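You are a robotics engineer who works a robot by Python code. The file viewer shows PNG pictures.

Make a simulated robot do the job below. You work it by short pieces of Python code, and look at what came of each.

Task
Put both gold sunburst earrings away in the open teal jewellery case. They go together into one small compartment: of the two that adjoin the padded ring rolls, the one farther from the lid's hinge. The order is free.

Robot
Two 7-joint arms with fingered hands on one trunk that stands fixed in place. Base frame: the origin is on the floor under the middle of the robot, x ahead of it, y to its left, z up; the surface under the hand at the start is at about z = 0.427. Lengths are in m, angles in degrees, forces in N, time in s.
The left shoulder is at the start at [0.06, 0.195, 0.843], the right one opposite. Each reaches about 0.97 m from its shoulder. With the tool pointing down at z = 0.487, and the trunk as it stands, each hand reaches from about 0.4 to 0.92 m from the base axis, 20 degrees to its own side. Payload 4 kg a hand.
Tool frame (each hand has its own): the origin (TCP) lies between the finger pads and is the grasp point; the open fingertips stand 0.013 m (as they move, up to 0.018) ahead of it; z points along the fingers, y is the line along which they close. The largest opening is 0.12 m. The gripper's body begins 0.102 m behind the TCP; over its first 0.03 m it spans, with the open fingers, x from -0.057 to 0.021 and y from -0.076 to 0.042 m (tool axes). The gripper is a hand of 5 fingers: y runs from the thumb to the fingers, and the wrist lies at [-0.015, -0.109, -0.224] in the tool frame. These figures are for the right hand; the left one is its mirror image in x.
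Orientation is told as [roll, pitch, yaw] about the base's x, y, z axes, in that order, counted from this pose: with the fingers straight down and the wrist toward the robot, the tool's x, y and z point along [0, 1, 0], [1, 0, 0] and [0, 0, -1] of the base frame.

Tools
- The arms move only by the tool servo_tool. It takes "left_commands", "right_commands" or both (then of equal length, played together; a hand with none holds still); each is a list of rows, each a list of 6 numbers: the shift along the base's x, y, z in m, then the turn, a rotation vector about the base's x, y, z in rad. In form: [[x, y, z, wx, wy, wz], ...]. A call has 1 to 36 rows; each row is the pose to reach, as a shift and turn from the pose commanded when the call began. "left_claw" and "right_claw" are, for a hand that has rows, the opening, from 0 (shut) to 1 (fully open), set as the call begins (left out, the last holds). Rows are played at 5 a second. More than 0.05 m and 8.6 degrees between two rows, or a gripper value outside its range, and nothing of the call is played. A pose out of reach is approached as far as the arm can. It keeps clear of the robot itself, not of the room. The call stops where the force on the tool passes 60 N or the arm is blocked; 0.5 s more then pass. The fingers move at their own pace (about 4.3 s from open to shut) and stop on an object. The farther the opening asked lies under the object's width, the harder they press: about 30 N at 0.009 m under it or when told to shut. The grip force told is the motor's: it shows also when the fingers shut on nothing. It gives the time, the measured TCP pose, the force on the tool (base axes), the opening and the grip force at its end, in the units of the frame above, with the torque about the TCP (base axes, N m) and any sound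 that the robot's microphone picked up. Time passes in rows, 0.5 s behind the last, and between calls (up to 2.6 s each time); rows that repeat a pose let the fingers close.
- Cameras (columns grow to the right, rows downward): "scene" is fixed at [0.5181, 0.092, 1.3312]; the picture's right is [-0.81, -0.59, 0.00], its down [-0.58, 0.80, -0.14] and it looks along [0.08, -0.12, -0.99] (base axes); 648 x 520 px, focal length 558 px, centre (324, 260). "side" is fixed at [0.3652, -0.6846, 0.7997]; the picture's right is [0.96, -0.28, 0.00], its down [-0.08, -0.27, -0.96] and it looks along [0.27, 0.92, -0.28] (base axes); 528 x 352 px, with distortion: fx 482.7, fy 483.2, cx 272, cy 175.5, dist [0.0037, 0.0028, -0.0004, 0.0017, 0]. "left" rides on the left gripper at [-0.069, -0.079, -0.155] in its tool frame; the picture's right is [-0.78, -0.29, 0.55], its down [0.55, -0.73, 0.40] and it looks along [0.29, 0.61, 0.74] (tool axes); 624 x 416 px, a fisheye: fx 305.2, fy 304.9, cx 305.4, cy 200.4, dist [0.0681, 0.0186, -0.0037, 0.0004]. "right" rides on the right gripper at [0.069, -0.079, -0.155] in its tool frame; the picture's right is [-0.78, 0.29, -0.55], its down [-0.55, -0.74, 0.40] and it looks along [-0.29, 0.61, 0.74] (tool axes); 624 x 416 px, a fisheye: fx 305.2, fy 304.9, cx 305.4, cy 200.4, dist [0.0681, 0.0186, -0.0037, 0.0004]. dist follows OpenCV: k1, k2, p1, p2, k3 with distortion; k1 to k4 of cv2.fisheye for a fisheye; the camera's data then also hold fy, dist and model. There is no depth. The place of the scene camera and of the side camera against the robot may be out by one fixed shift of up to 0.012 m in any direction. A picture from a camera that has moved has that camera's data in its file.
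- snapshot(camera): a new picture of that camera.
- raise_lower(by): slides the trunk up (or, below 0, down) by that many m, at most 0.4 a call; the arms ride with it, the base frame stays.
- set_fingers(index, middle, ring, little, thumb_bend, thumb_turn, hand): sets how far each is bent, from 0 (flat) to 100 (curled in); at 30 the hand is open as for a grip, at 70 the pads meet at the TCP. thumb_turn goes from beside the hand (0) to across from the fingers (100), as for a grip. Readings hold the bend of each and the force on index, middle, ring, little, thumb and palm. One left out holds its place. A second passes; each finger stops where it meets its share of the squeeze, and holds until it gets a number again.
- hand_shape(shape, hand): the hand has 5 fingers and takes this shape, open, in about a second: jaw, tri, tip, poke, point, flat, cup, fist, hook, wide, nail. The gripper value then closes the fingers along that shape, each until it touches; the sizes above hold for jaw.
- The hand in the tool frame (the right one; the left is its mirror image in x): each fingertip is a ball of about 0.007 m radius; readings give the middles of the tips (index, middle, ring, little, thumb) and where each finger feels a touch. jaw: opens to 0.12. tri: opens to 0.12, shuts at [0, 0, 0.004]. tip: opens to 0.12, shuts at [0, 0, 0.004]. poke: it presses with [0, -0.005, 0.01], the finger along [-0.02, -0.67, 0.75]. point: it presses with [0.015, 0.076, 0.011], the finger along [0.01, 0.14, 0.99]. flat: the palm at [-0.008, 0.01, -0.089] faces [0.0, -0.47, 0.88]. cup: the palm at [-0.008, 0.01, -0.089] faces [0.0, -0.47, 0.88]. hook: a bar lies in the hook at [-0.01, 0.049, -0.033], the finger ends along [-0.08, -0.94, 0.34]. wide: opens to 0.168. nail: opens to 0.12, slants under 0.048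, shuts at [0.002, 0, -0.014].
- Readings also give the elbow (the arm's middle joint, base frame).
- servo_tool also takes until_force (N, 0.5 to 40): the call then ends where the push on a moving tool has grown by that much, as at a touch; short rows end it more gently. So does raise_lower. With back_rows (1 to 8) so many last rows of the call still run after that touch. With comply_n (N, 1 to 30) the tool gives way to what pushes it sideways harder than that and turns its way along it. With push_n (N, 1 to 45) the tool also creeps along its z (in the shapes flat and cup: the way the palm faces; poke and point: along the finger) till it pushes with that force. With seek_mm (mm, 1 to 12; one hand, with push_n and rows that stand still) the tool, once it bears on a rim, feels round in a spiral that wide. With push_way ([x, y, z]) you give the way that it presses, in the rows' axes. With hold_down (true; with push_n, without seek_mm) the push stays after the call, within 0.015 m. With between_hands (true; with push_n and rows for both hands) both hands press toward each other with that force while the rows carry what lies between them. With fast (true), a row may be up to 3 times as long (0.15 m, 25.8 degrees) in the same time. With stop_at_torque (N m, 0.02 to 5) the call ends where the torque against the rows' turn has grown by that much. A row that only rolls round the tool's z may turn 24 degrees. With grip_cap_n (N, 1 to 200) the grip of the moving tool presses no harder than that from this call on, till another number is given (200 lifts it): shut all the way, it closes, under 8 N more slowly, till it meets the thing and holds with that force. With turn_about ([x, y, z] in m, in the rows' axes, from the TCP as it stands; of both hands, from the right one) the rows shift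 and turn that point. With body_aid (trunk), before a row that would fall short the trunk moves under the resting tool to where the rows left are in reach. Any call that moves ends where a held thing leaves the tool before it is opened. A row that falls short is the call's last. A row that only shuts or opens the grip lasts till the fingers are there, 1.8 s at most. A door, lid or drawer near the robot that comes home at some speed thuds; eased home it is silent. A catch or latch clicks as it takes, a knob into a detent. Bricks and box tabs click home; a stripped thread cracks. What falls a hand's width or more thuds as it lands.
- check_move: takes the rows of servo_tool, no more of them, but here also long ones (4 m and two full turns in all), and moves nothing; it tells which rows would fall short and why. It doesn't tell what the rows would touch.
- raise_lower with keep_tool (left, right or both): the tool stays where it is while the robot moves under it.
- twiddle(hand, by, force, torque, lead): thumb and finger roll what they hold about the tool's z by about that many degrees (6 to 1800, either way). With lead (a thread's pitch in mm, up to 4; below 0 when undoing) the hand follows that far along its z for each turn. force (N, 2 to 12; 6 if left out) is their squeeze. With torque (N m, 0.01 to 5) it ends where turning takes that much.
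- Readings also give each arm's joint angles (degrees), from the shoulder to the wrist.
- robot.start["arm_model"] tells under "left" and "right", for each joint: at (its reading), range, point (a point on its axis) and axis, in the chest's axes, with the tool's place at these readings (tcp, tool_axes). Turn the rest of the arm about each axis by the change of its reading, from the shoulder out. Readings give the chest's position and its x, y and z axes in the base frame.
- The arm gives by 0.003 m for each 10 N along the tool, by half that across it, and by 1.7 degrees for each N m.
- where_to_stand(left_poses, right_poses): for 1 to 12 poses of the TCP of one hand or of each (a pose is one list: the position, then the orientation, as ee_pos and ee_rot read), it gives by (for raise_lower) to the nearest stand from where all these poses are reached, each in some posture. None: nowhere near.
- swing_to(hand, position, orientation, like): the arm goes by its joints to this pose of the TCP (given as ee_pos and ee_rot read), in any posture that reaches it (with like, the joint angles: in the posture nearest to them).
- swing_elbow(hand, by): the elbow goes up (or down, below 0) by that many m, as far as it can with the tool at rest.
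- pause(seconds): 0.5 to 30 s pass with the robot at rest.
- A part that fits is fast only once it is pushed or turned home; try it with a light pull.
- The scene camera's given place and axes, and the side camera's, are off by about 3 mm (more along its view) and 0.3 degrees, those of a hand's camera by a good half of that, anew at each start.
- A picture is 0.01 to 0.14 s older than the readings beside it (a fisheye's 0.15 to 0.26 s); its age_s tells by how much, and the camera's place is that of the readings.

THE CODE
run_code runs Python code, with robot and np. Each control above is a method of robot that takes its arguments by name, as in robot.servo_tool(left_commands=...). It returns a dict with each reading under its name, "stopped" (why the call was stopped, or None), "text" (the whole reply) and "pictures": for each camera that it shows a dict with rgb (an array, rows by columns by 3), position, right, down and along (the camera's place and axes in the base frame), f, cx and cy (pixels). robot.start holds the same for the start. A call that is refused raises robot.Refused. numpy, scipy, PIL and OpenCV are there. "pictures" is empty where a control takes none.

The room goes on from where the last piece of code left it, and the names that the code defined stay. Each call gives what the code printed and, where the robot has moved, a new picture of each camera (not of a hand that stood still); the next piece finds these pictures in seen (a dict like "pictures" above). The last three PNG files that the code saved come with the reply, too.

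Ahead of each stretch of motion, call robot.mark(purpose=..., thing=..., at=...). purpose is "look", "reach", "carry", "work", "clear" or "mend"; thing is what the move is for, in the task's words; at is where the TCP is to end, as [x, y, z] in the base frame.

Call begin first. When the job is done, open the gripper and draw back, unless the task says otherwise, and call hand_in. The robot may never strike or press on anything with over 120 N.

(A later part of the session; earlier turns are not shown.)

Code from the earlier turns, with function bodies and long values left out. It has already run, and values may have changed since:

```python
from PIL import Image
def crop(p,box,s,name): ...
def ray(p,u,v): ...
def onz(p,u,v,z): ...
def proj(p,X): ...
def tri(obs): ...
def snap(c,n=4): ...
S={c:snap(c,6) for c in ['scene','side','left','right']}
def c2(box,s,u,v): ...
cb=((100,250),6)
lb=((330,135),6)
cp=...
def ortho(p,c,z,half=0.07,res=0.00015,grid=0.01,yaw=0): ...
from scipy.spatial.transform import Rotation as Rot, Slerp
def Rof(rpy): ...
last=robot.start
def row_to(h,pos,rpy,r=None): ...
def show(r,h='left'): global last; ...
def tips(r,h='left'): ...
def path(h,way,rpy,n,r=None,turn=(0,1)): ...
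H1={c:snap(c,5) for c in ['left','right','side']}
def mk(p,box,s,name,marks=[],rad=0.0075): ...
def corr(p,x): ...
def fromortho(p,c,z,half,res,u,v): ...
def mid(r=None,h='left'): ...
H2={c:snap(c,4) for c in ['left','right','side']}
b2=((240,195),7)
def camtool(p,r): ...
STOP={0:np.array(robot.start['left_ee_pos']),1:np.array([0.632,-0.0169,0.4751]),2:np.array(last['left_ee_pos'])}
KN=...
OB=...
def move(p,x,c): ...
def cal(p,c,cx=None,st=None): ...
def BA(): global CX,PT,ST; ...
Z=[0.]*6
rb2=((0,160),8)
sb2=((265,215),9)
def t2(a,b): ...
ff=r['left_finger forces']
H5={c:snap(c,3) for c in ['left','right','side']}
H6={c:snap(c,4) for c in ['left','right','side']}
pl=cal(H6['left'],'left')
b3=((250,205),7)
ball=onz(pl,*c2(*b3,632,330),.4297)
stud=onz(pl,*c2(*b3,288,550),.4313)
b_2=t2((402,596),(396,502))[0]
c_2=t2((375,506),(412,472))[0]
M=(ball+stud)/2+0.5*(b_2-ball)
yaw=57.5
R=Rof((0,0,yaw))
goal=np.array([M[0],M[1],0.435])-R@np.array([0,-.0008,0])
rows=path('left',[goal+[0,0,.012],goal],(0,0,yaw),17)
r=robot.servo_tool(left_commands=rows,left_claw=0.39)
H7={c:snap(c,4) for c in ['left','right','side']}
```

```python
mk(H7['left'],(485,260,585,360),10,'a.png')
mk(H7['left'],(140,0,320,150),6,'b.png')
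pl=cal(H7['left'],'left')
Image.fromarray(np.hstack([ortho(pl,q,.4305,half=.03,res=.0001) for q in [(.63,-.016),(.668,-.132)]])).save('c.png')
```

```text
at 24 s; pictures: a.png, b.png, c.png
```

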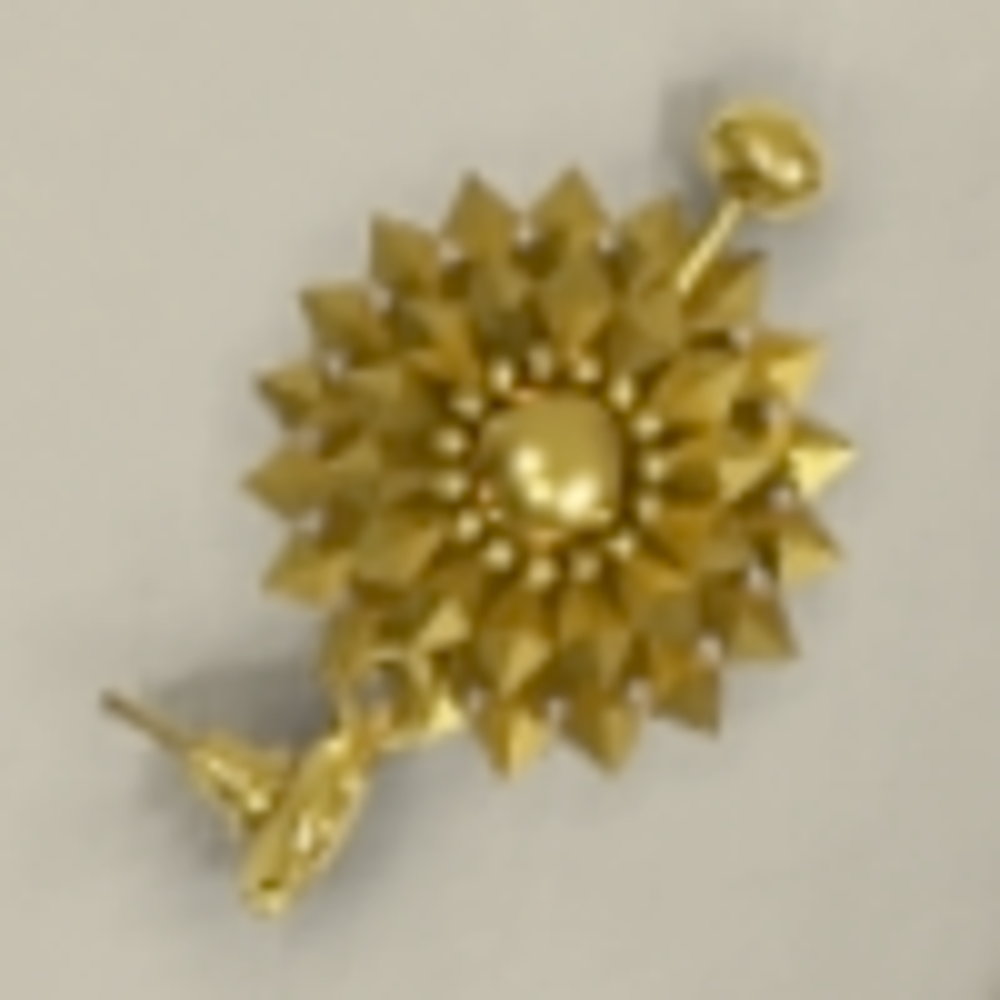

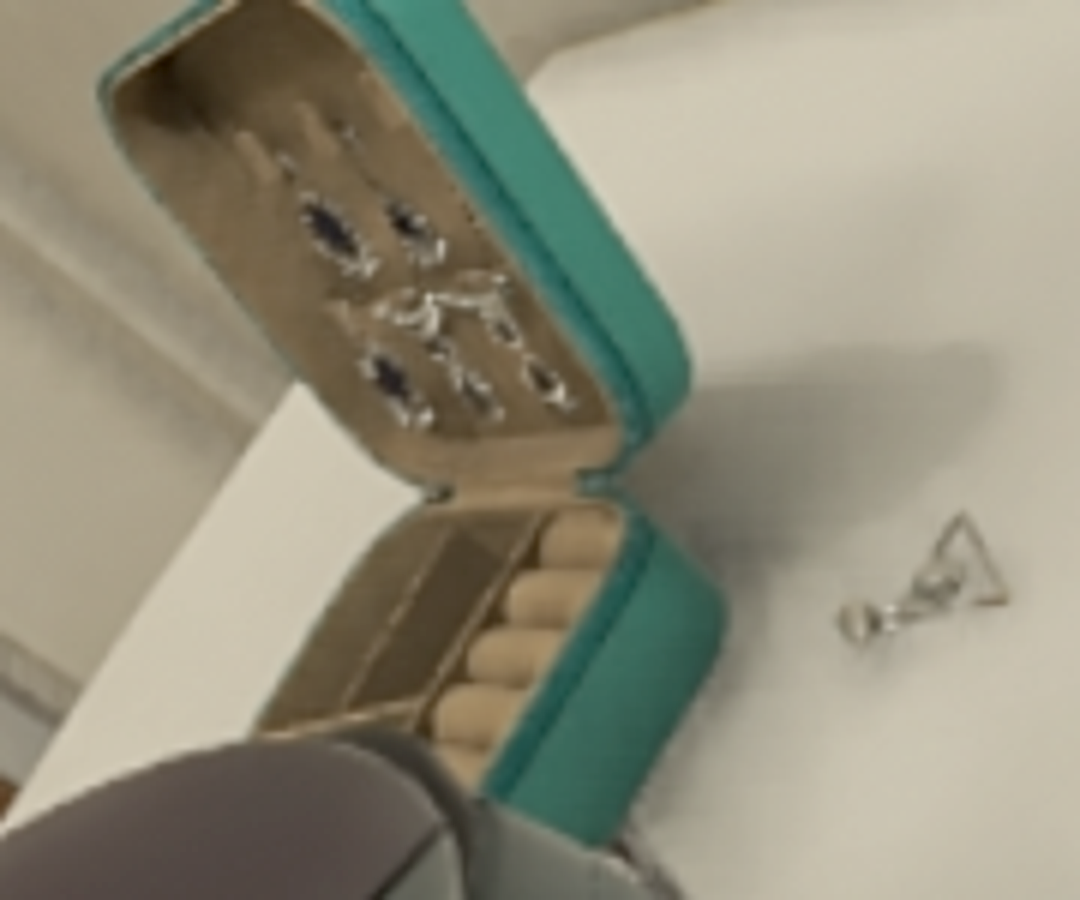

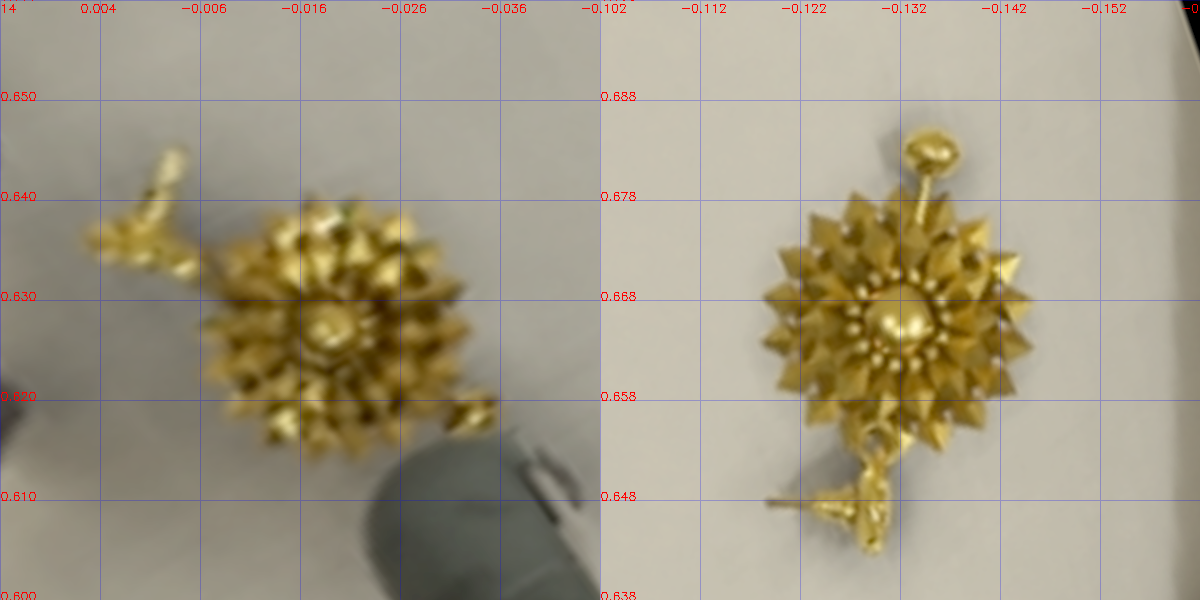

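```python
H6['left']['stop']=6; STOP[6]=np.array([0.6285,-0.0173,0.4358]); H7['left']['stop']=7; STOP[7]=np.array(last['left_ee_pos']); R7=last
bb=((485,260),10); cc=((140,0),6)
OB+=[('B','left',H7['left'],c2(*bb,549,471),.7),('B_ball','left',H7['left'],c2(*bb,765,158),.5),('B_stud','left',H7['left'],c2(*bb,297,815),1.5),
('A2','left',H7['left'],c2(*b2,570,548),.8),('A2_ball','left',H7['left'],c2(*b2,628,708),.6),('A2_stud','left',H7['left'],c2(*b2,460,365),1.),
('A2','left',H6['left'],c2(*b3,487,437),1.2),('A2_ball','left',H6['left'],c2(*b3,632,330),.5),('A2_stud','left',H6['left'],c2(*b3,290,552),1.),
('A2','side',H6['side'],c2(*sb2,412,473),.6),('A2_ball','side',H6['side'],c2(*sb2,396,503),.4),('A2_stud','side',H6['side'],c2(*sb2,429,405),.6),
('A2','right',H6['right'],c2(*rb2,375,506),.8),('A2_ball','right',H6['right'],c2(*rb2,402,596),.5),
('cross','left',H7['left'],c2(*cc,338,719),.8),('rollmid','left',H7['left'],c2(*cc,420,706),.8)]
T7=tips(last)[[0,4]]
KN+=[(T7[0],'left',H7['left'],c2(*b2,347,188),1.3,7),(T7[1],'left',H7['left'],c2(*b2,551,810),1.3,7),(T7[0],'side',H7['side'],c2(*sb2,452,300),.7,7)]
BA()
def intool(X,k,r):
    R=Rot.from_rotvec(ST[k][3:]).as_matrix()@Rof(r['left_ee_rot']); return (R.T@(X-STOP[k]-ST[k][:3])).round(4)
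for n in ['A2','A2_ball','A2_stud']: print(n,intool(PT[n],7,last))
print(camtool(H7['left'],last))
```

```text
cost 34.98216023751974 193 max 3.8410929239329814
left [ 0.0008 -0.0006 -0.0017 -0.0011  0.0013  0.0013]
right [ 0.0012 -0.0005 -0.0007  0.      0.001   0.0016]
scene [ 0.0004 -0.     -0.002   0.0005  0.0014  0.0004  0.0006 -0.0034 -0.0045]
side [ 0.0004  0.001   0.0008 -0.0028  0.0019 -0.0006  0.0006 -0.0034 -0.0045]
0 [-0.0007  0.0001 -0.0005  0.0005  0.001  -0.0004]
1 [-0.0005  0.0001 -0.001   0.0008  0.0008  0.0001]
2 [ 0.0016  0.0003  0.0015 -0.0006 -0.0004  0.0011]
6 [-0.0004  0.0004 -0.0006 -0.0001  0.     -0.    ]
7 [-0.0001 -0.0006  0.0002 -0.0001 -0.0001 -0.0008]
A [ 0.6308 -0.0189  0.4289] [0.0008 0.0007 0.0013]
A2 [ 0.6277 -0.0197  0.4299] [0.0007 0.0008 0.0012]
A2_ball [ 0.6191 -0.0341  0.4319] [0.0006 0.0007 0.001 ]
A2_stud [ 0.6368 -0.0017  0.434 ] [0.0008 0.0009 0.0012]
A_ball [ 0.6215 -0.0335  0.4311] [0.0006 0.0006 0.001 ]
A_stud [ 0.6412 -0.0021  0.4326] [0.0008 0.0008 0.0013]
B [ 0.6666 -0.1332  0.4298] [0.0007 0.0007 0.0011]
B_ball [ 0.6832 -0.1363  0.4324] [0.0007 0.0007 0.001 ]
B_stud [ 0.6476 -0.1296  0.4337] [0.0008 0.0008 0.0014]
cross [0.6887 0.2052 0.4536] [0.0009 0.0011 0.0015]
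leftmid [0.6785 0.2311 0.4614] [0.0027 0.0017 0.0088]
rollmid [0.6964 0.1758 0.4545] [0.0009 0.001  0.0015]
A2 [ 0.0005 -0.0037  0.0059]
A2_ball [ 0.0001 -0.0205  0.0039]
A2_stud [0.0026 0.0164 0.0018]
(array([-0.0675, -0.0804, -0.1517]), array([0.2867, 0.6138, 0.7356]), array([-0.7856, -0.2888,  0.5472]))
at 24 s; pictures: none, as the robot has not moved
```

```python
print(seen['left']['position'],H7['left']['position'],R7['pictures']['left']['position'])
CT=np.array([-.0693,-.0792,-.155]); 
CA=Rof(robot.start['left_ee_rot']).T@np.stack([S['left'][k] for k in ['right','down','along']],1)
def fuse(p,pos,rpy,k):
    A=np.stack([p[q] for q in ['right','down','along']],1)
    Rc=A@np.linalg.inv(CA); R=Rot.from_matrix([Rc,Rof(rpy)]).mean(weights=[2,1]).as_matrix()
    pc=p['position']-R@CT; t=(pc+np.array(pos))/2
    print(k,'from cam',pc.round(4),'read',pos)
    p['position']=t+R@CT; p['right'],p['down'],p['along']=(R@CA).T; p['stop']=k; p['R']=R
    old=np.array(pos); STOP[k]=t; return t-old
D={}
for k,p,rpy in [(0,S['left'],(0,0,0)),(1,H1['left'],(-.2,-.3,-33)),(2,H2['left'],(-.2,-.2,-33)),(6,H6['left'],(-.2,-.3,-33)),(7,H7['left'],(.2,0,57.5))]:
    D[k]=fuse(p,STOP[k].copy(),rpy,k)
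KN=[(k[0]+D[k[5]],)+k[1:] for k in KN]
BA()
for n in ['A2','A2_ball','A2_stud']: print(n,intool(PT[n],7,last))
```

```text
Traceback (most recent call last):
  File "code20", line 2, in <module>
    print(seen['left']['position'],H7['left']['position'],R7['pictures']['left']['position'])
                                                          ~~~~~~~~~~~~~~^^^^^^^^
KeyError: 'left'
at 24 s; pictures: none, as the robot has not moved
```

```python
print({k:v['position'] for k,v in seen.items()},H7['left']['position'])
CT=np.array([-.0693,-.0792,-.155]); 
CA=Rof(robot.start['left_ee_rot']).T@np.stack([S['left'][k] for k in ['right','down','along']],1)
def fuse(p,pos,rpy,k):
    A=np.stack([p[q] for q in ['right','down','along']],1)
    Rc=A@np.linalg.inv(CA); R=Rot.from_matrix([Rc,Rof(rpy)]).mean(weights=[2,1]).as_matrix()
    pc=p['position']-R@CT; t=(pc+np.array(pos))/2
    print(k,'from cam',pc.round(4),'read',pos)
    p['position']=t+R@CT; p['right'],p['down'],p['along']=(R@CA).T; p['stop']=k; p['R']=R
    old=np.array(pos); STOP[k]=t; return t-old
D={}
for k,p,rpy in [(0,S['left'],(0,0,0)),(1,H1['left'],(-.2,-.3,-33)),(2,H2['left'],(-.2,-.2,-33)),(6,H6['left'],(-.2,-.3,-33)),(7,H7['left'],(.2,0,57.5))]:
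    D[k]=fuse(p,STOP[k].copy(),rpy,k)
KN=[(k[0]+D[k[5]],)+k[1:] for k in KN]
BA()
for n in ['A2','A2_ball','A2_stud']: print(n,intool(PT[n],7,last))
```

```text
{'scene': array([0.5181, 0.092 , 1.3312]), 'right': array([ 0.5525, -0.1714,  0.8489]), 'left': array([ 0.6445, -0.1207,  0.5871]), 'side': array([ 0.3652, -0.6846,  0.7997])} [ 0.6445 -0.1207  0.5871]
0 from cam [0.6083 0.24   0.7251] read [0.6079 0.24   0.725 ]
1 from cam [ 0.6313 -0.0164  0.4756] read [ 0.632  -0.0169  0.4751]
2 from cam [ 0.6285 -0.0193  0.4254] read [ 0.6292 -0.0184  0.425 ]
6 from cam [ 0.6268 -0.0181  0.4352] read [ 0.6285 -0.0173  0.4358]
7 from cam [ 0.6282 -0.0162  0.4325] read [ 0.6303 -0.0163  0.4356]
cost 21.651010064319735 193 max 1.989112278273608
left [ 0.0011  0.0006 -0.0011 -0.0008  0.0009  0.0008]
right [ 0.001  -0.0006 -0.0006  0.0003  0.0008  0.0012]
scene [ 0.0002  0.0002 -0.0018 -0.0001  0.0008 -0.0002  0.0005 -0.0037 -0.0044]
side [ 0.0005  0.001  -0.0004 -0.0028  0.0015 -0.0002  0.0005 -0.0037 -0.0044]
0 [-0.0003  0.0001 -0.0002  0.0004  0.0004 -0.0002]
1 [-0.0003  0.0001 -0.0011  0.0007  0.0006  0.    ]
2 [ 0.0015 -0.0002  0.002  -0.0006 -0.0004  0.0007]
6 [-0.0009 -0.0001 -0.0008 -0.0001  0.     -0.    ]
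7 [-0.0001  0.0002 -0.0002  0.0001 -0.     -0.0005]
A [ 0.6308 -0.0183  0.4281] [0.0008 0.0007 0.0013]
A2 [ 0.6277 -0.0188  0.4292] [0.0007 0.0008 0.0012]
A2_ball [ 0.6191 -0.0332  0.4312] [0.0006 0.0007 0.001 ]
A2_stud [ 0.6369 -0.0007  0.4333] [0.0008 0.0009 0.0012]
A_ball [ 0.6215 -0.0329  0.4303] [0.0006 0.0006 0.001 ]
A_stud [ 0.6412 -0.0014  0.4318] [0.0008 0.0008 0.0013]
B [ 0.6669 -0.1327  0.4288] [0.0007 0.0007 0.0011]
B_ball [ 0.6836 -0.1359  0.4313] [0.0007 0.0007 0.001 ]
B_stud [ 0.6477 -0.1291  0.4328] [0.0008 0.0008 0.0014]
cross [0.6886 0.2058 0.4535] [0.0009 0.0011 0.0015]
leftmid [0.6786 0.2319 0.4602] [0.0027 0.0017 0.0087]
rollmid [0.6963 0.1765 0.4544] [0.0009 0.001  0.0015]
A2 [-0.0003 -0.0031  0.0046]
A2_ball [-0.0008 -0.0199  0.0026]
A2_stud [0.0017 0.0171 0.0006]
at 24 s; pictures: none, as the robot has not moved
```

```python
R=Rof(R7['left_ee_rot']); d=R@np.array([.0007,-.0008,.009])
robot.mark(purpose='reach',thing='first gold sunburst earring',at=[0.628,-0.0165,0.421])
rows=[[*(d*s),0,0,np.radians(4)*min(1,s*1.3)] for s in (.3,.75,1)]
r=robot.servo_tool(left_commands=[[float(x) for x in q] for q in rows]); show(r)
r=robot.servo_tool(left_commands=[Z]*6,push_n=3); show(r)
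H8={c:snap(c,3) for c in ['left','side']}
mk(H8['left'],(240,195,380,345),7,'a.png')
mk(H8['side'],(265,215,375,295),9,'b.png')
```

```text
stopped None t 24.7
  ee_pos [0.6276, -0.0159, 0.4269]
  ee_rot [0.4, -0.2, 61.1]
  contact_force [0.2, 0.9, -0.8]
  grip_width 0.0465
  gripper_force 0.1
  bend [61.0, 93.0, 95.0, 96.0, 43.0, 100.0]
  finger forces [0.0, 0.1, 0.0, 0.0, 0.1, 0.0]
  fingertips [[-0.0006, 0.031, -0.0147], [0.0081, -0.0062, -0.056], [0.0245, -0.0101, -0.0662], [0.0368, -0.011, -0.0735], [0.0, -0.0314, -0.014]]
  joint angles [-61.9, 108.4, -59.4, 68.2, 24.6, 45.3, 94.8]
  elbow [0.2412, -0.1069, 0.8158]
  | left joints allow a turn about the tool's z of: [120.0, -60.0]
  tips base [[0.6432, 0.0109, 0.4417], [0.6178, -0.0178, 0.4829], [0.6016, -0.0133, 0.4932], [0.5904, -0.0082, 0.5006], [0.6125, -0.0435, 0.4408]]
stopped None t 26.2
  ee_pos [0.6296, -0.0153, 0.4231]
  ee_rot [0.3, -0.1, 61.1]
  contact_force [0.3, -0.1, 4.2]
  grip_width 0.0461
  gripper_force 0.0
  bend [61.0, 93.0, 95.0, 96.0, 43.0, 100.0]
  finger forces [0.0, 0.1, 0.1, 0.1, 4.1, 0.0]
  fingertips [[-0.0006, 0.031, -0.0147], [0.0081, -0.0062, -0.056], [0.0245, -0.0101, -0.0662], [0.0368, -0.011, -0.0735], [0.0, -0.0314, -0.014]]
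  joint angles [-61.5, 108.8, -59.2, 67.6, 24.5, 45.2, 95.1]
  elbow [0.2435, -0.1046, 0.8111]
  | left_touch: [-, -, -, -, [0.0042, -0.0263, -0.0052]]
  | left joints allow a turn about the tool's z of: [120.0, -50.0]
  tips base [[0.6452, 0.0115, 0.4379], [0.6197, -0.017, 0.4791], [0.6035, -0.0126, 0.4894], [0.5923, -0.0074, 0.4968], [0.6145, -0.0428, 0.437]]
at 26 s; pictures: scene, left, side, a.png, b.png
```

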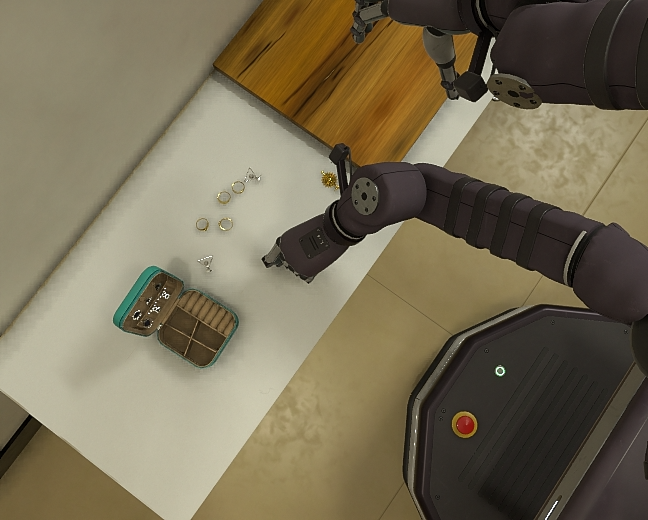

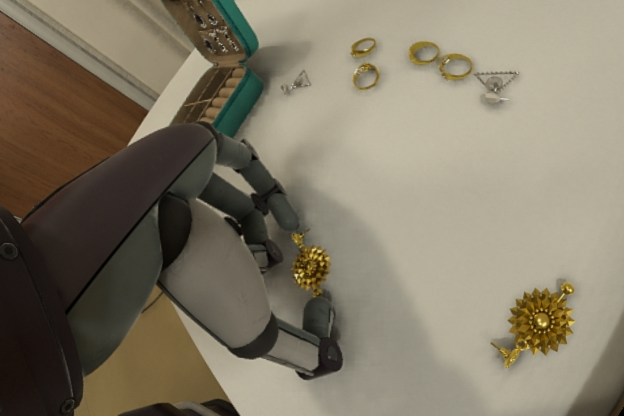

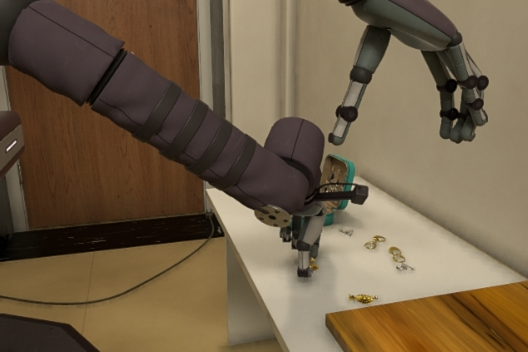

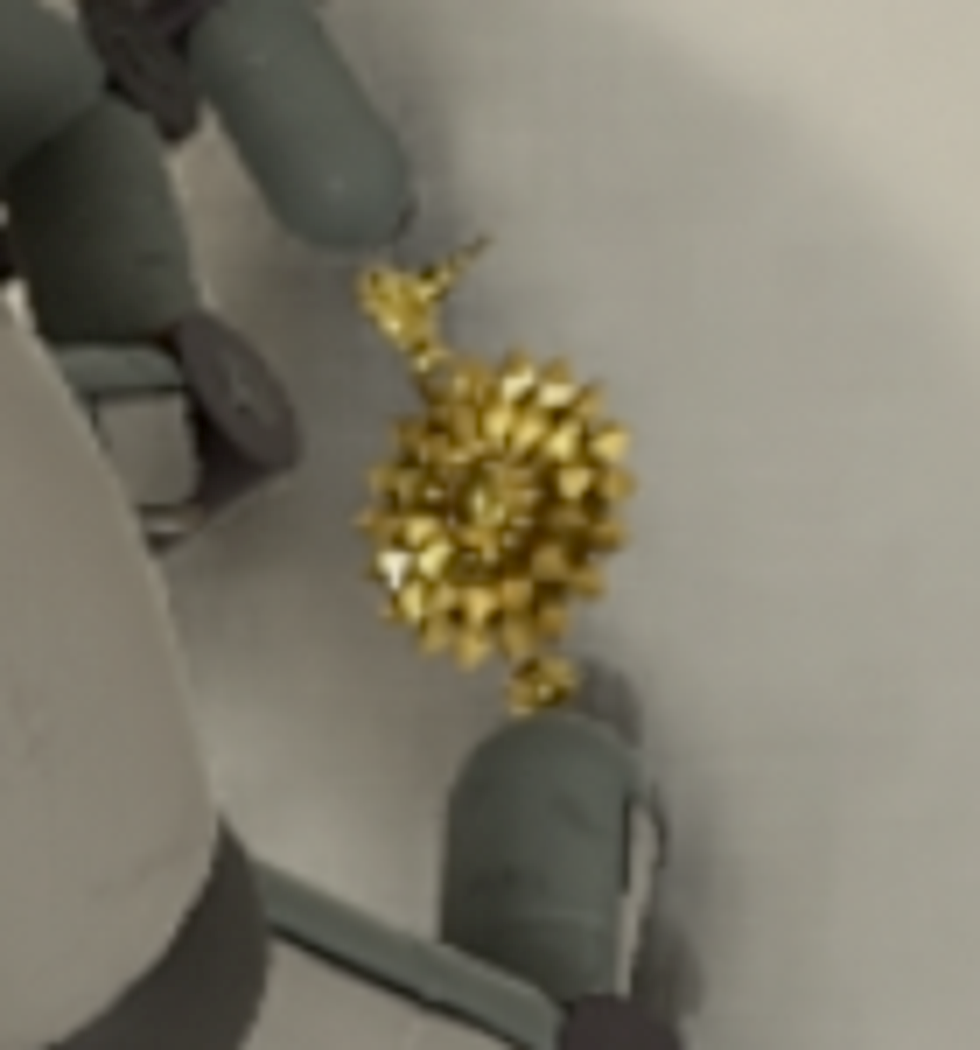

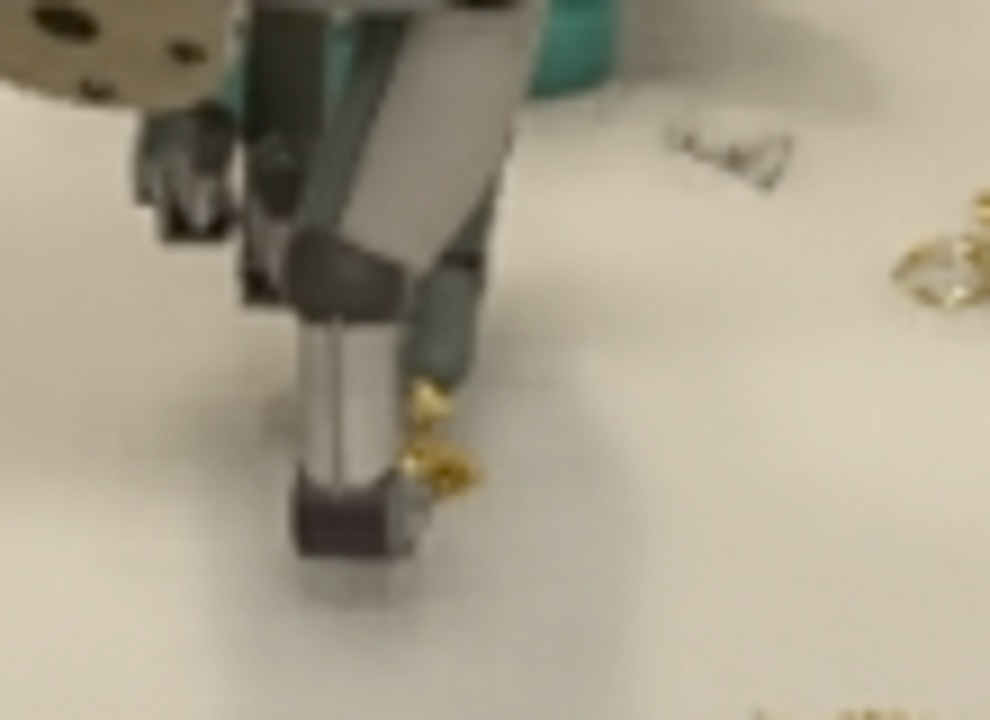

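```python
def toolcam(p):
    q=dict(p); q['position']=CT.copy(); q['right'],q['down'],q['along']=CA.T; return corr(q,CX['left'])
tc=toolcam(H8['left'])
bl=onz(tc,*c2(*b2,541,686),-.0086); st=onz(tc,*c2(*b2,396,306),-.0106)
print(bl,st,onz(tc,*c2(*b2,345,185),-.0147),onz(tc,*c2(*b2,545,808),-.0143))
if abs(bl[0])<.0025 and abs(st[0])<.0025:
    r=robot.servo_tool(left_commands=[Z]*5,left_claw=0.24,grip_cap_n=4,push_n=2); show(r)
    H9={c:snap(c,3) for c in ['left','side']}
    mk(H9['left'],(240,195,380,345),7,'a.png')
```

```text
[ 0.0005752  -0.01885108 -0.0086    ] [ 0.00075328  0.01836177 -0.0106    ] [-0.00033004  0.02956124 -0.0147    ] [ 0.00090113 -0.03018006 -0.0143    ]
stopped None t 27.8
  ee_pos [0.6296, -0.0153, 0.4228]
  ee_rot [0.3, -0.3, 61.2]
  contact_force [-0.1, -0.8, 2.0]
  grip_width 0.037
  gripper_force 2.7
  bend [69.0, 97.0, 99.0, 100.0, 46.0, 100.0]
  finger forces [1.8, 0.0, 0.1, 0.0, 2.5, 0.1]
  fingertips [[0.0006, 0.0243, -0.0156], [0.0078, -0.0076, -0.0637], [0.0247, -0.0091, -0.0724], [0.0373, -0.0088, -0.0794], [-0.0001, -0.0258, -0.0153]]
  joint angles [-61.6, 108.9, -59.3, 67.5, 24.5, 45.2, 95.2]
  elbow [0.2435, -0.1046, 0.8111]
  | left_touch: [[0.0011, 0.0182, -0.0128], -, -, -, [0.0007, -0.0204, -0.0087]]
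  | left joints allow a turn about the tool's z of: [120.0, -50.0]
  tips base [[0.6408, 0.0062, 0.4385], [0.6192, -0.0187, 0.4865], [0.6037, -0.0119, 0.4953], [0.5928, -0.0056, 0.5023], [0.6173, -0.0381, 0.438]]
at 28 s; pictures: scene, left, side, a.png
```

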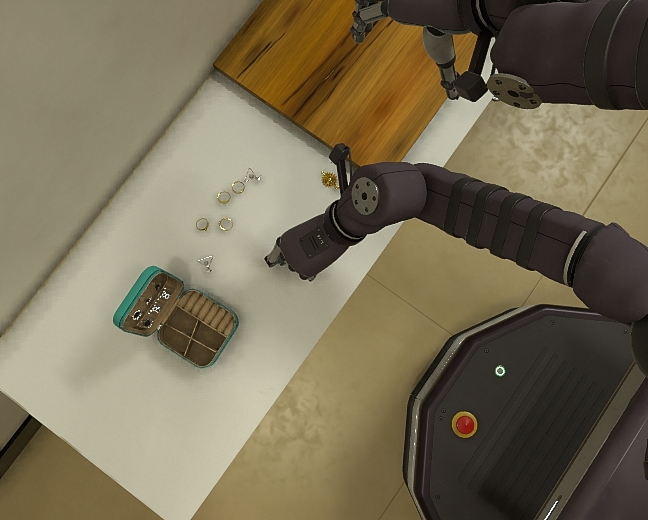

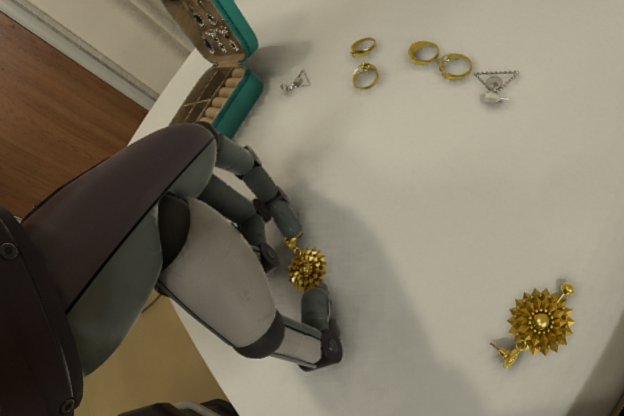

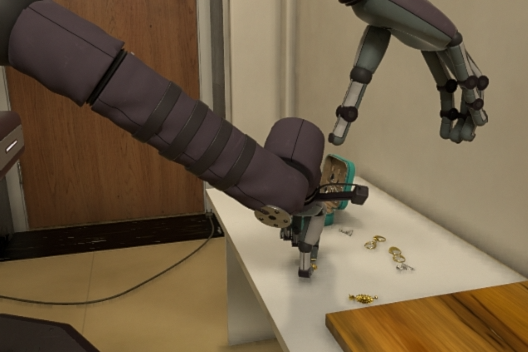

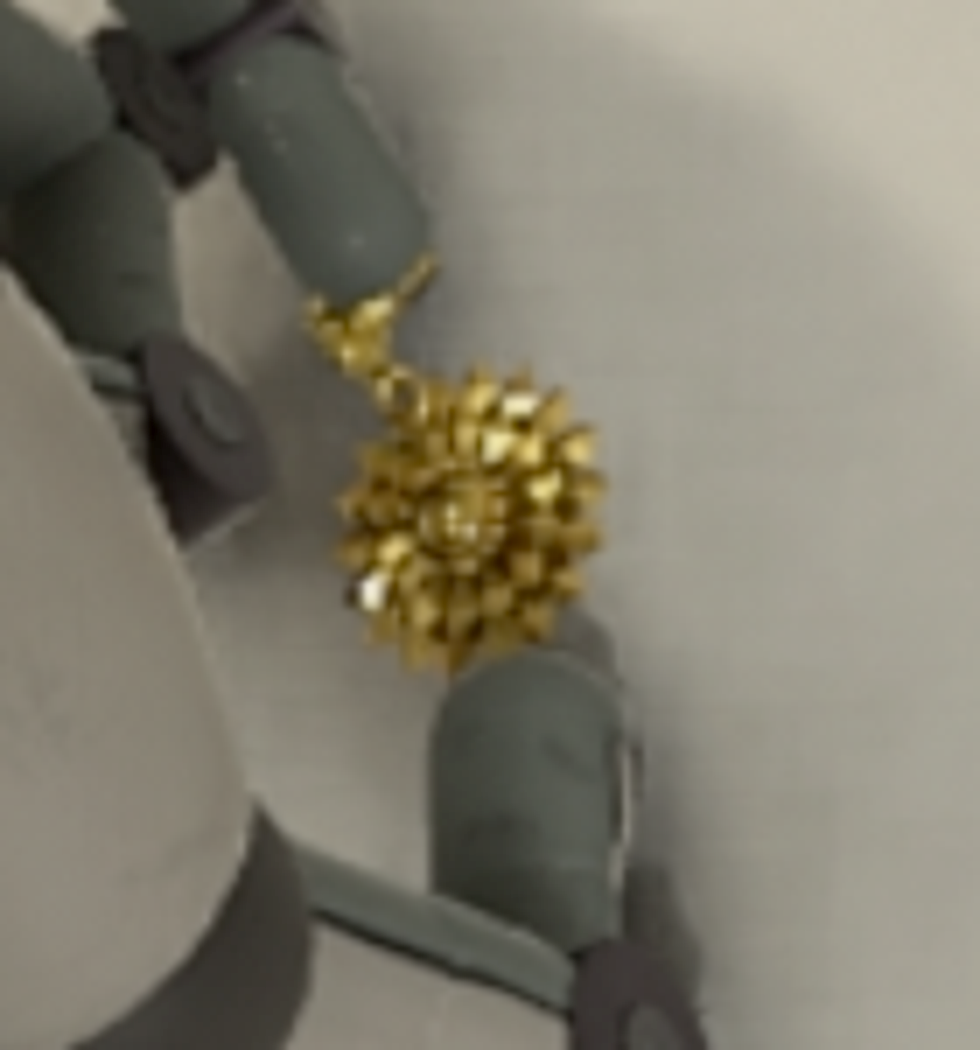

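```python
robot.mark(purpose='carry',thing='first gold sunburst earring',at=[0.669,0.189,0.456])
r=robot.servo_tool(left_commands=[[0,0,z,0,0,0] for z in (.004,.011,.019,.027)]); show(r)
H10={c:snap(c,3) for c in ['left','side']}
mk(H10['left'],(240,195,380,345),7,'a.png')
mk(H10['side'],(265,205,375,285),9,'b.png')
```

```text
stopped None t 29.1
  ee_pos [0.6301, -0.0155, 0.4473]
  ee_rot [0.4, -0.2, 61.2]
  contact_force [0.3, -0.5, -0.7]
  grip_width 0.0323
  gripper_force 2.7
  bend [69.0, 97.0, 99.0, 100.0, 47.0, 100.0]
  finger forces [3.8, 0.0, 0.0, 0.0, 3.4, 0.1]
  fingertips [[0.0005, 0.0234, -0.0143], [0.0084, -0.0059, -0.0641], [0.0247, -0.0091, -0.0724], [0.0373, -0.0088, -0.0794], [-0.0001, -0.0255, -0.0135]]
  joint angles [-62.8, 105.9, -59.7, 70.1, 24.2, 45.8, 93.4]
  elbow [0.24, -0.1051, 0.8345]
  | left_touch: [[0.0025, 0.0184, -0.0096], -, -, -, [0.0006, -0.0204, -0.0072]]
  | left joints allow a turn about the tool's z of: [120.0, -60.0]
  tips base [[0.641, 0.0052, 0.4617], [0.6202, -0.017, 0.5114], [0.6044, -0.012, 0.5198], [0.5935, -0.0058, 0.5269], [0.618, -0.038, 0.4607]]
at 29 s; pictures: scene, left, side, a.png, b.png
```

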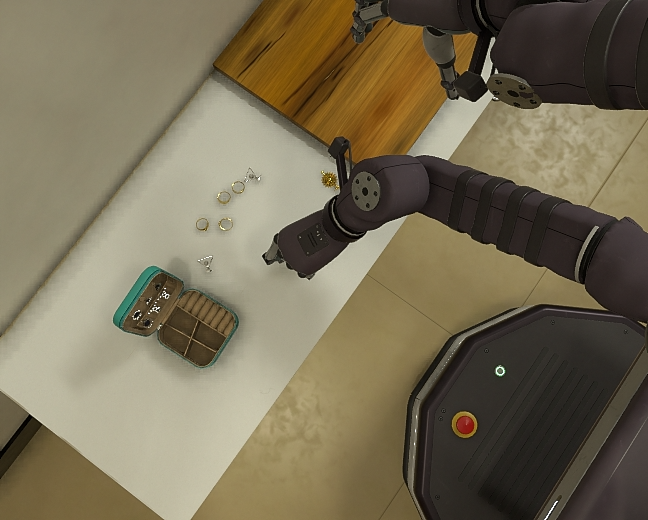

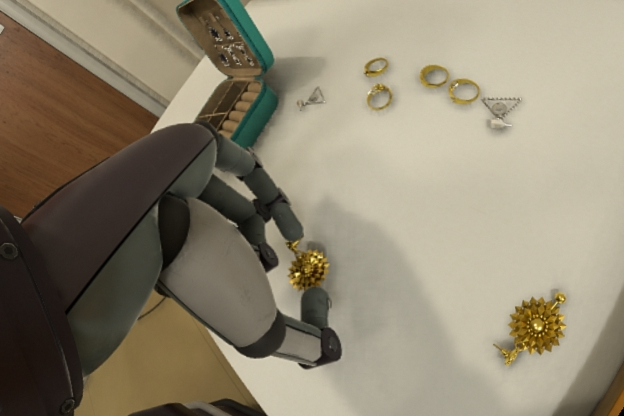

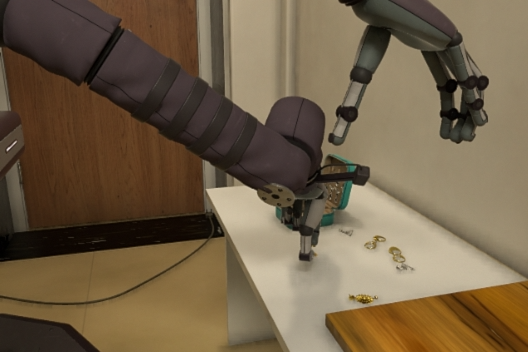

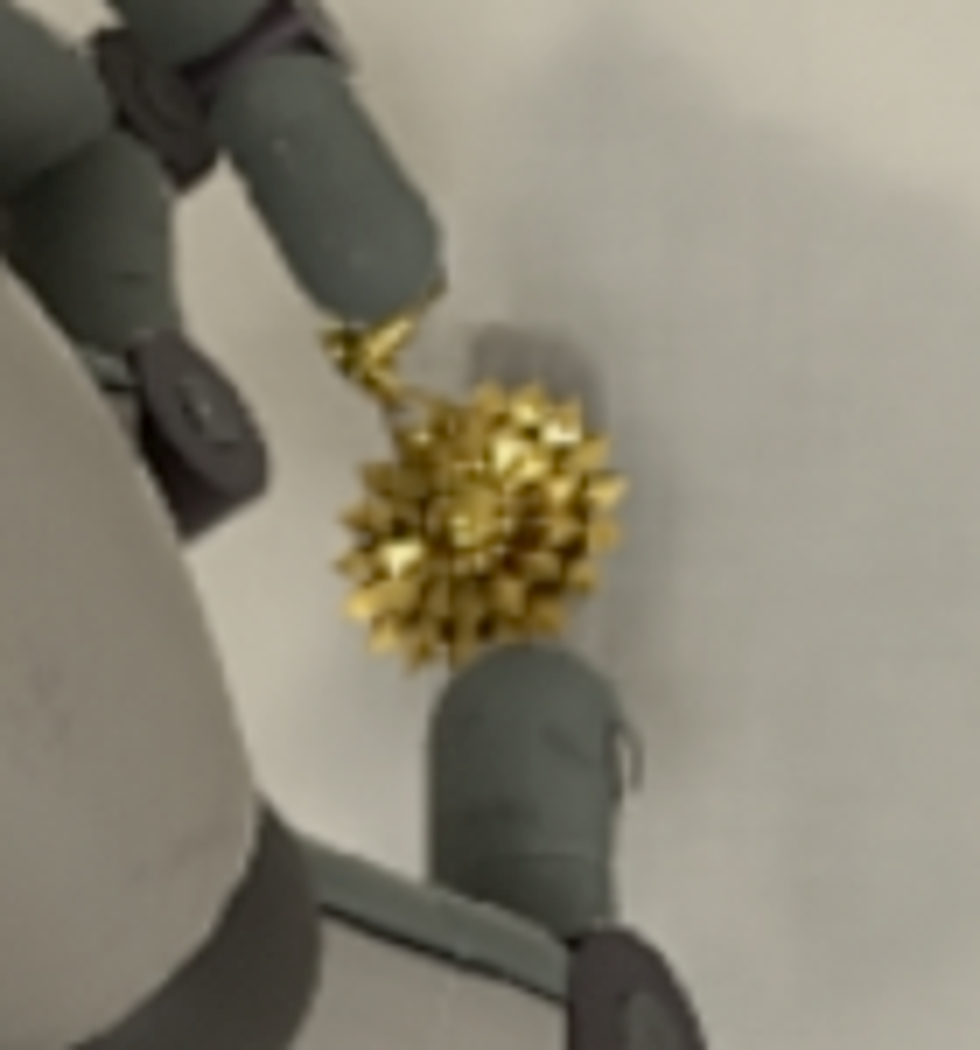

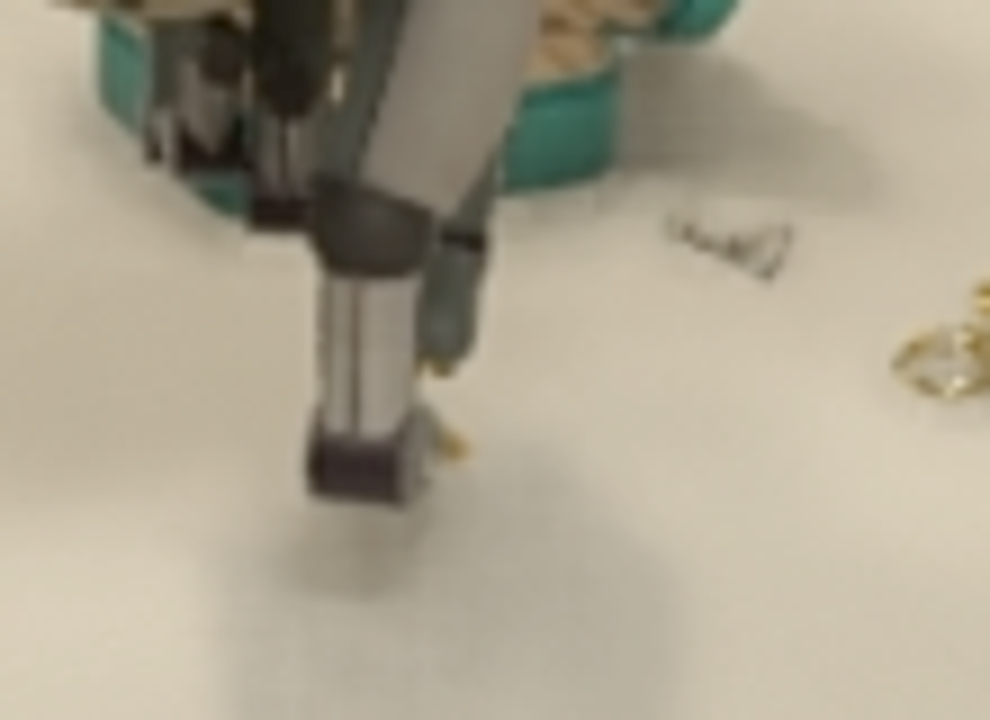

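```python
sc=cal(S['scene'],'scene'); l0=cal(S['left'],'left'); sd=cal(S['side'],'side'); l7=cal(H7['left'],'left')
for k,(a,b) in cp.items(): print(k,onz(sc,*c2(*cb,*a),.4545).round(4),onz(l0,*c2(*lb,*b),.4545).round(4))
def onplane(p,u,v,X0,n):
    o,d=ray(p,u,v); return o+d*((np.array(X0)-o)@n)/(d@n)
R=H2['left']['R']; t=STOP[2]+ST[2][:3]
for n,uv in dict(pip=(773,305),pipfront=(818,275),dip=(683,428),thumbip=(138,337),mcp=(690,80)).items():
    print(n,[(R.T@(onplane(sd,*c2(*sb2,*uv),t+R[:,0]*x,R[:,0])-t)).round(4) for x in (-.007,.004)])
# lid jewels and hinge
for n,o in dict(j1=[(sc,*c2(*cb,222,388)),(l0,*c2(*lb,257,397)),(l7,*c2(*cc,332,232)),(sd,*c2((265,145),8,540,255))],
 j2=[(sc,*c2(*cb,285,435)),(l0,*c2(*lb,305,488)),(l7,*c2(*cc,388,378)),(sd,*c2((265,145),8,485,355))],
 j3=[(l0,*c2(*lb,470,385)),(l7,*c2(*cc,543,380)),(sc,*c2(*cb,398,277))],
 hingeR=[(sc,*c2(*cb,473,288)),(l0,*c2(*lb,535,425)),(l7,*c2(*cc,580,482))]).items(): print(n,*tri(o))
for n,uv in dict(rimlow=(590,490),rimtop=(657,170),toprim=(590,110)).items(): print(n,onplane(sd,*c2((265,145),8,*uv),(0.75,.147 if n!='toprim' else .2,0),np.array([0,1,0])).round(4))
Image.fromarray(ortho(sc,(0.67,0.19),0.4545,half=.04,res=.0001,grid=.005)).save('a.png')
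Image.fromarray(ortho(l0,(0.67,0.19),0.4545,half=.04,res=.0001,grid=.005)).save('b.png')
```

```text
cross [0.688  0.2053 0.4545] [0.688  0.2061 0.4545]
rollmid [0.6968 0.1767 0.4545] [0.6966 0.1763 0.4545]
rollnear [0.6437 0.1717 0.4545] [0.6459 0.172  0.4545]
midnear [0.6425 0.1989 0.4545] [0.6437 0.1999 0.4545]
midfar [0.7327 0.212  0.4545] [0.7349 0.2112 0.4545]
leftmid [0.6796 0.2329 0.4545] [0.6806 0.2327 0.4545]
rollfar [0.7367 0.1784 0.4545] [0.7371 0.1787 0.4545]
pip [array([-0.007 ,  0.0619, -0.0459]), array([ 0.004 ,  0.0606, -0.0409])]
pipfront [array([-0.007 ,  0.0693, -0.0525]), array([ 0.004 ,  0.0682, -0.0476])]
dip [array([-0.007 ,  0.0472, -0.0204]), array([ 0.004 ,  0.0456, -0.015 ])]
thumbip [array([-0.007 , -0.0527, -0.0246]), array([ 0.004 , -0.0558, -0.0192])]
mcp [array([-0.007 ,  0.046 , -0.0859]), array([ 0.004 ,  0.0444, -0.0816])]
j1 [0.76388589 0.21851317 0.50543022] [0.0004, 0.0006, 0.0005, 0.0004]
j2 [0.75123572 0.22287217 0.47782677] [0.0003, 0.0005, 0.0007, 0.0006]
j3 [0.75460729 0.17508155 0.4707119 ] [0.0001, 0.0004, 0.0004]
hingeR [0.74180679 0.16701229 0.45725165] [0.0008, 0.0004, 0.0004]
rimlow [0.7488 0.147  0.4655]
rimtop [0.7631 0.147  0.5472]
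toprim [0.7686 0.2    0.549 ]
at 29 s; pictures: a.png, b.png
```

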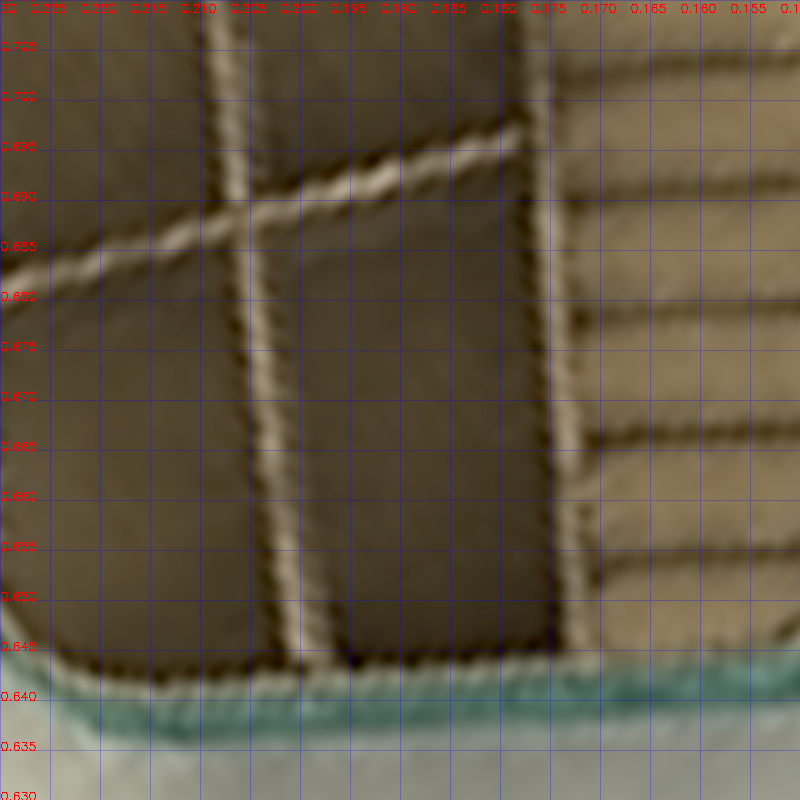

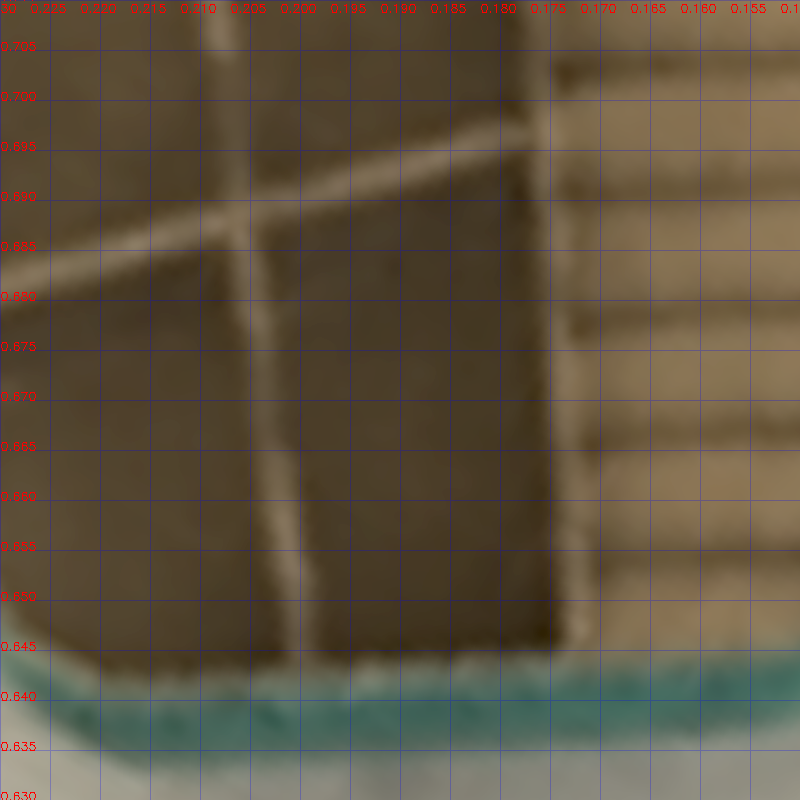

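```python
def pose(r,pic=None):
    p=pic or r['pictures'].get('left')
    A=np.stack([p[q] for q in ['right','down','along']],1); R=A@np.linalg.inv(CA)
    return dict(left_ee_pos=(p['position']-R@CT+np.array(r['left_ee_pos']))/2,left_ee_rot=r['left_ee_rot'])
now=pose(last,H10['left']); print(now)
robot.mark(purpose='carry',thing='first gold sunburst earring',at=[0.668,0.186,0.455])
rows=path('left',[(0.632,0.0,0.50),(0.660,0.186,0.515),(0.6675,0.186,0.466)],(0,0,1),18,r=now,turn=(0,.85))
r=robot.servo_tool(left_commands=rows); show(r); R11=r
H11={c:snap(c,4) for c in ['left','side','scene','right']}
mk(H11['left'],(230,180,400,350),6,'a.png')
mk(H11['side'],(255,150,365,235),9,'b.png')
mk(H11['right'],(0,0,70,130),8,'c.png')
```

```text
{'left_ee_pos': array([ 0.62923008, -0.01583971,  0.44759478]), 'left_ee_rot': [0.4, -0.2, 61.2]}
stopped None t 33.0
  ee_pos [0.6661, 0.1862, 0.4646]
  ee_rot [-0.2, 0.2, 1.5]
  contact_force [0.0, 0.1, -0.9]
  grip_width 0.0319
  gripper_force 3.8
  bend [69.0, 98.0, 99.0, 100.0, 47.0, 100.0]
  finger forces [4.8, 0.0, 0.0, 0.1, 4.3, 0.0]
  fingertips [[-0.0012, 0.0234, -0.0121], [0.0086, -0.0068, -0.065], [0.0242, -0.0079, -0.074], [0.0373, -0.0086, -0.0797], [-0.0001, -0.0255, -0.0135]]
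  joint angles [-26.7, 67.5, -34.0, 100.8, -8.0, -16.3, 24.3]
  elbow [0.3681, 0.1082, 0.9902]
  | left_touch: [[0.002, 0.0185, -0.0081], -, -, -, [0.0007, -0.0205, -0.0077]]
  | left joints allow a turn about the tool's z of: [30.0, -140.0]
  tips base [[0.6896, 0.1857, 0.4766], [0.6593, 0.1949, 0.5296], [0.6578, 0.2104, 0.5385], [0.6568, 0.2235, 0.5442], [0.6407, 0.1855, 0.4782]]
at 33 s; pictures: scene, left, side, a.png, b.png, c.png
```

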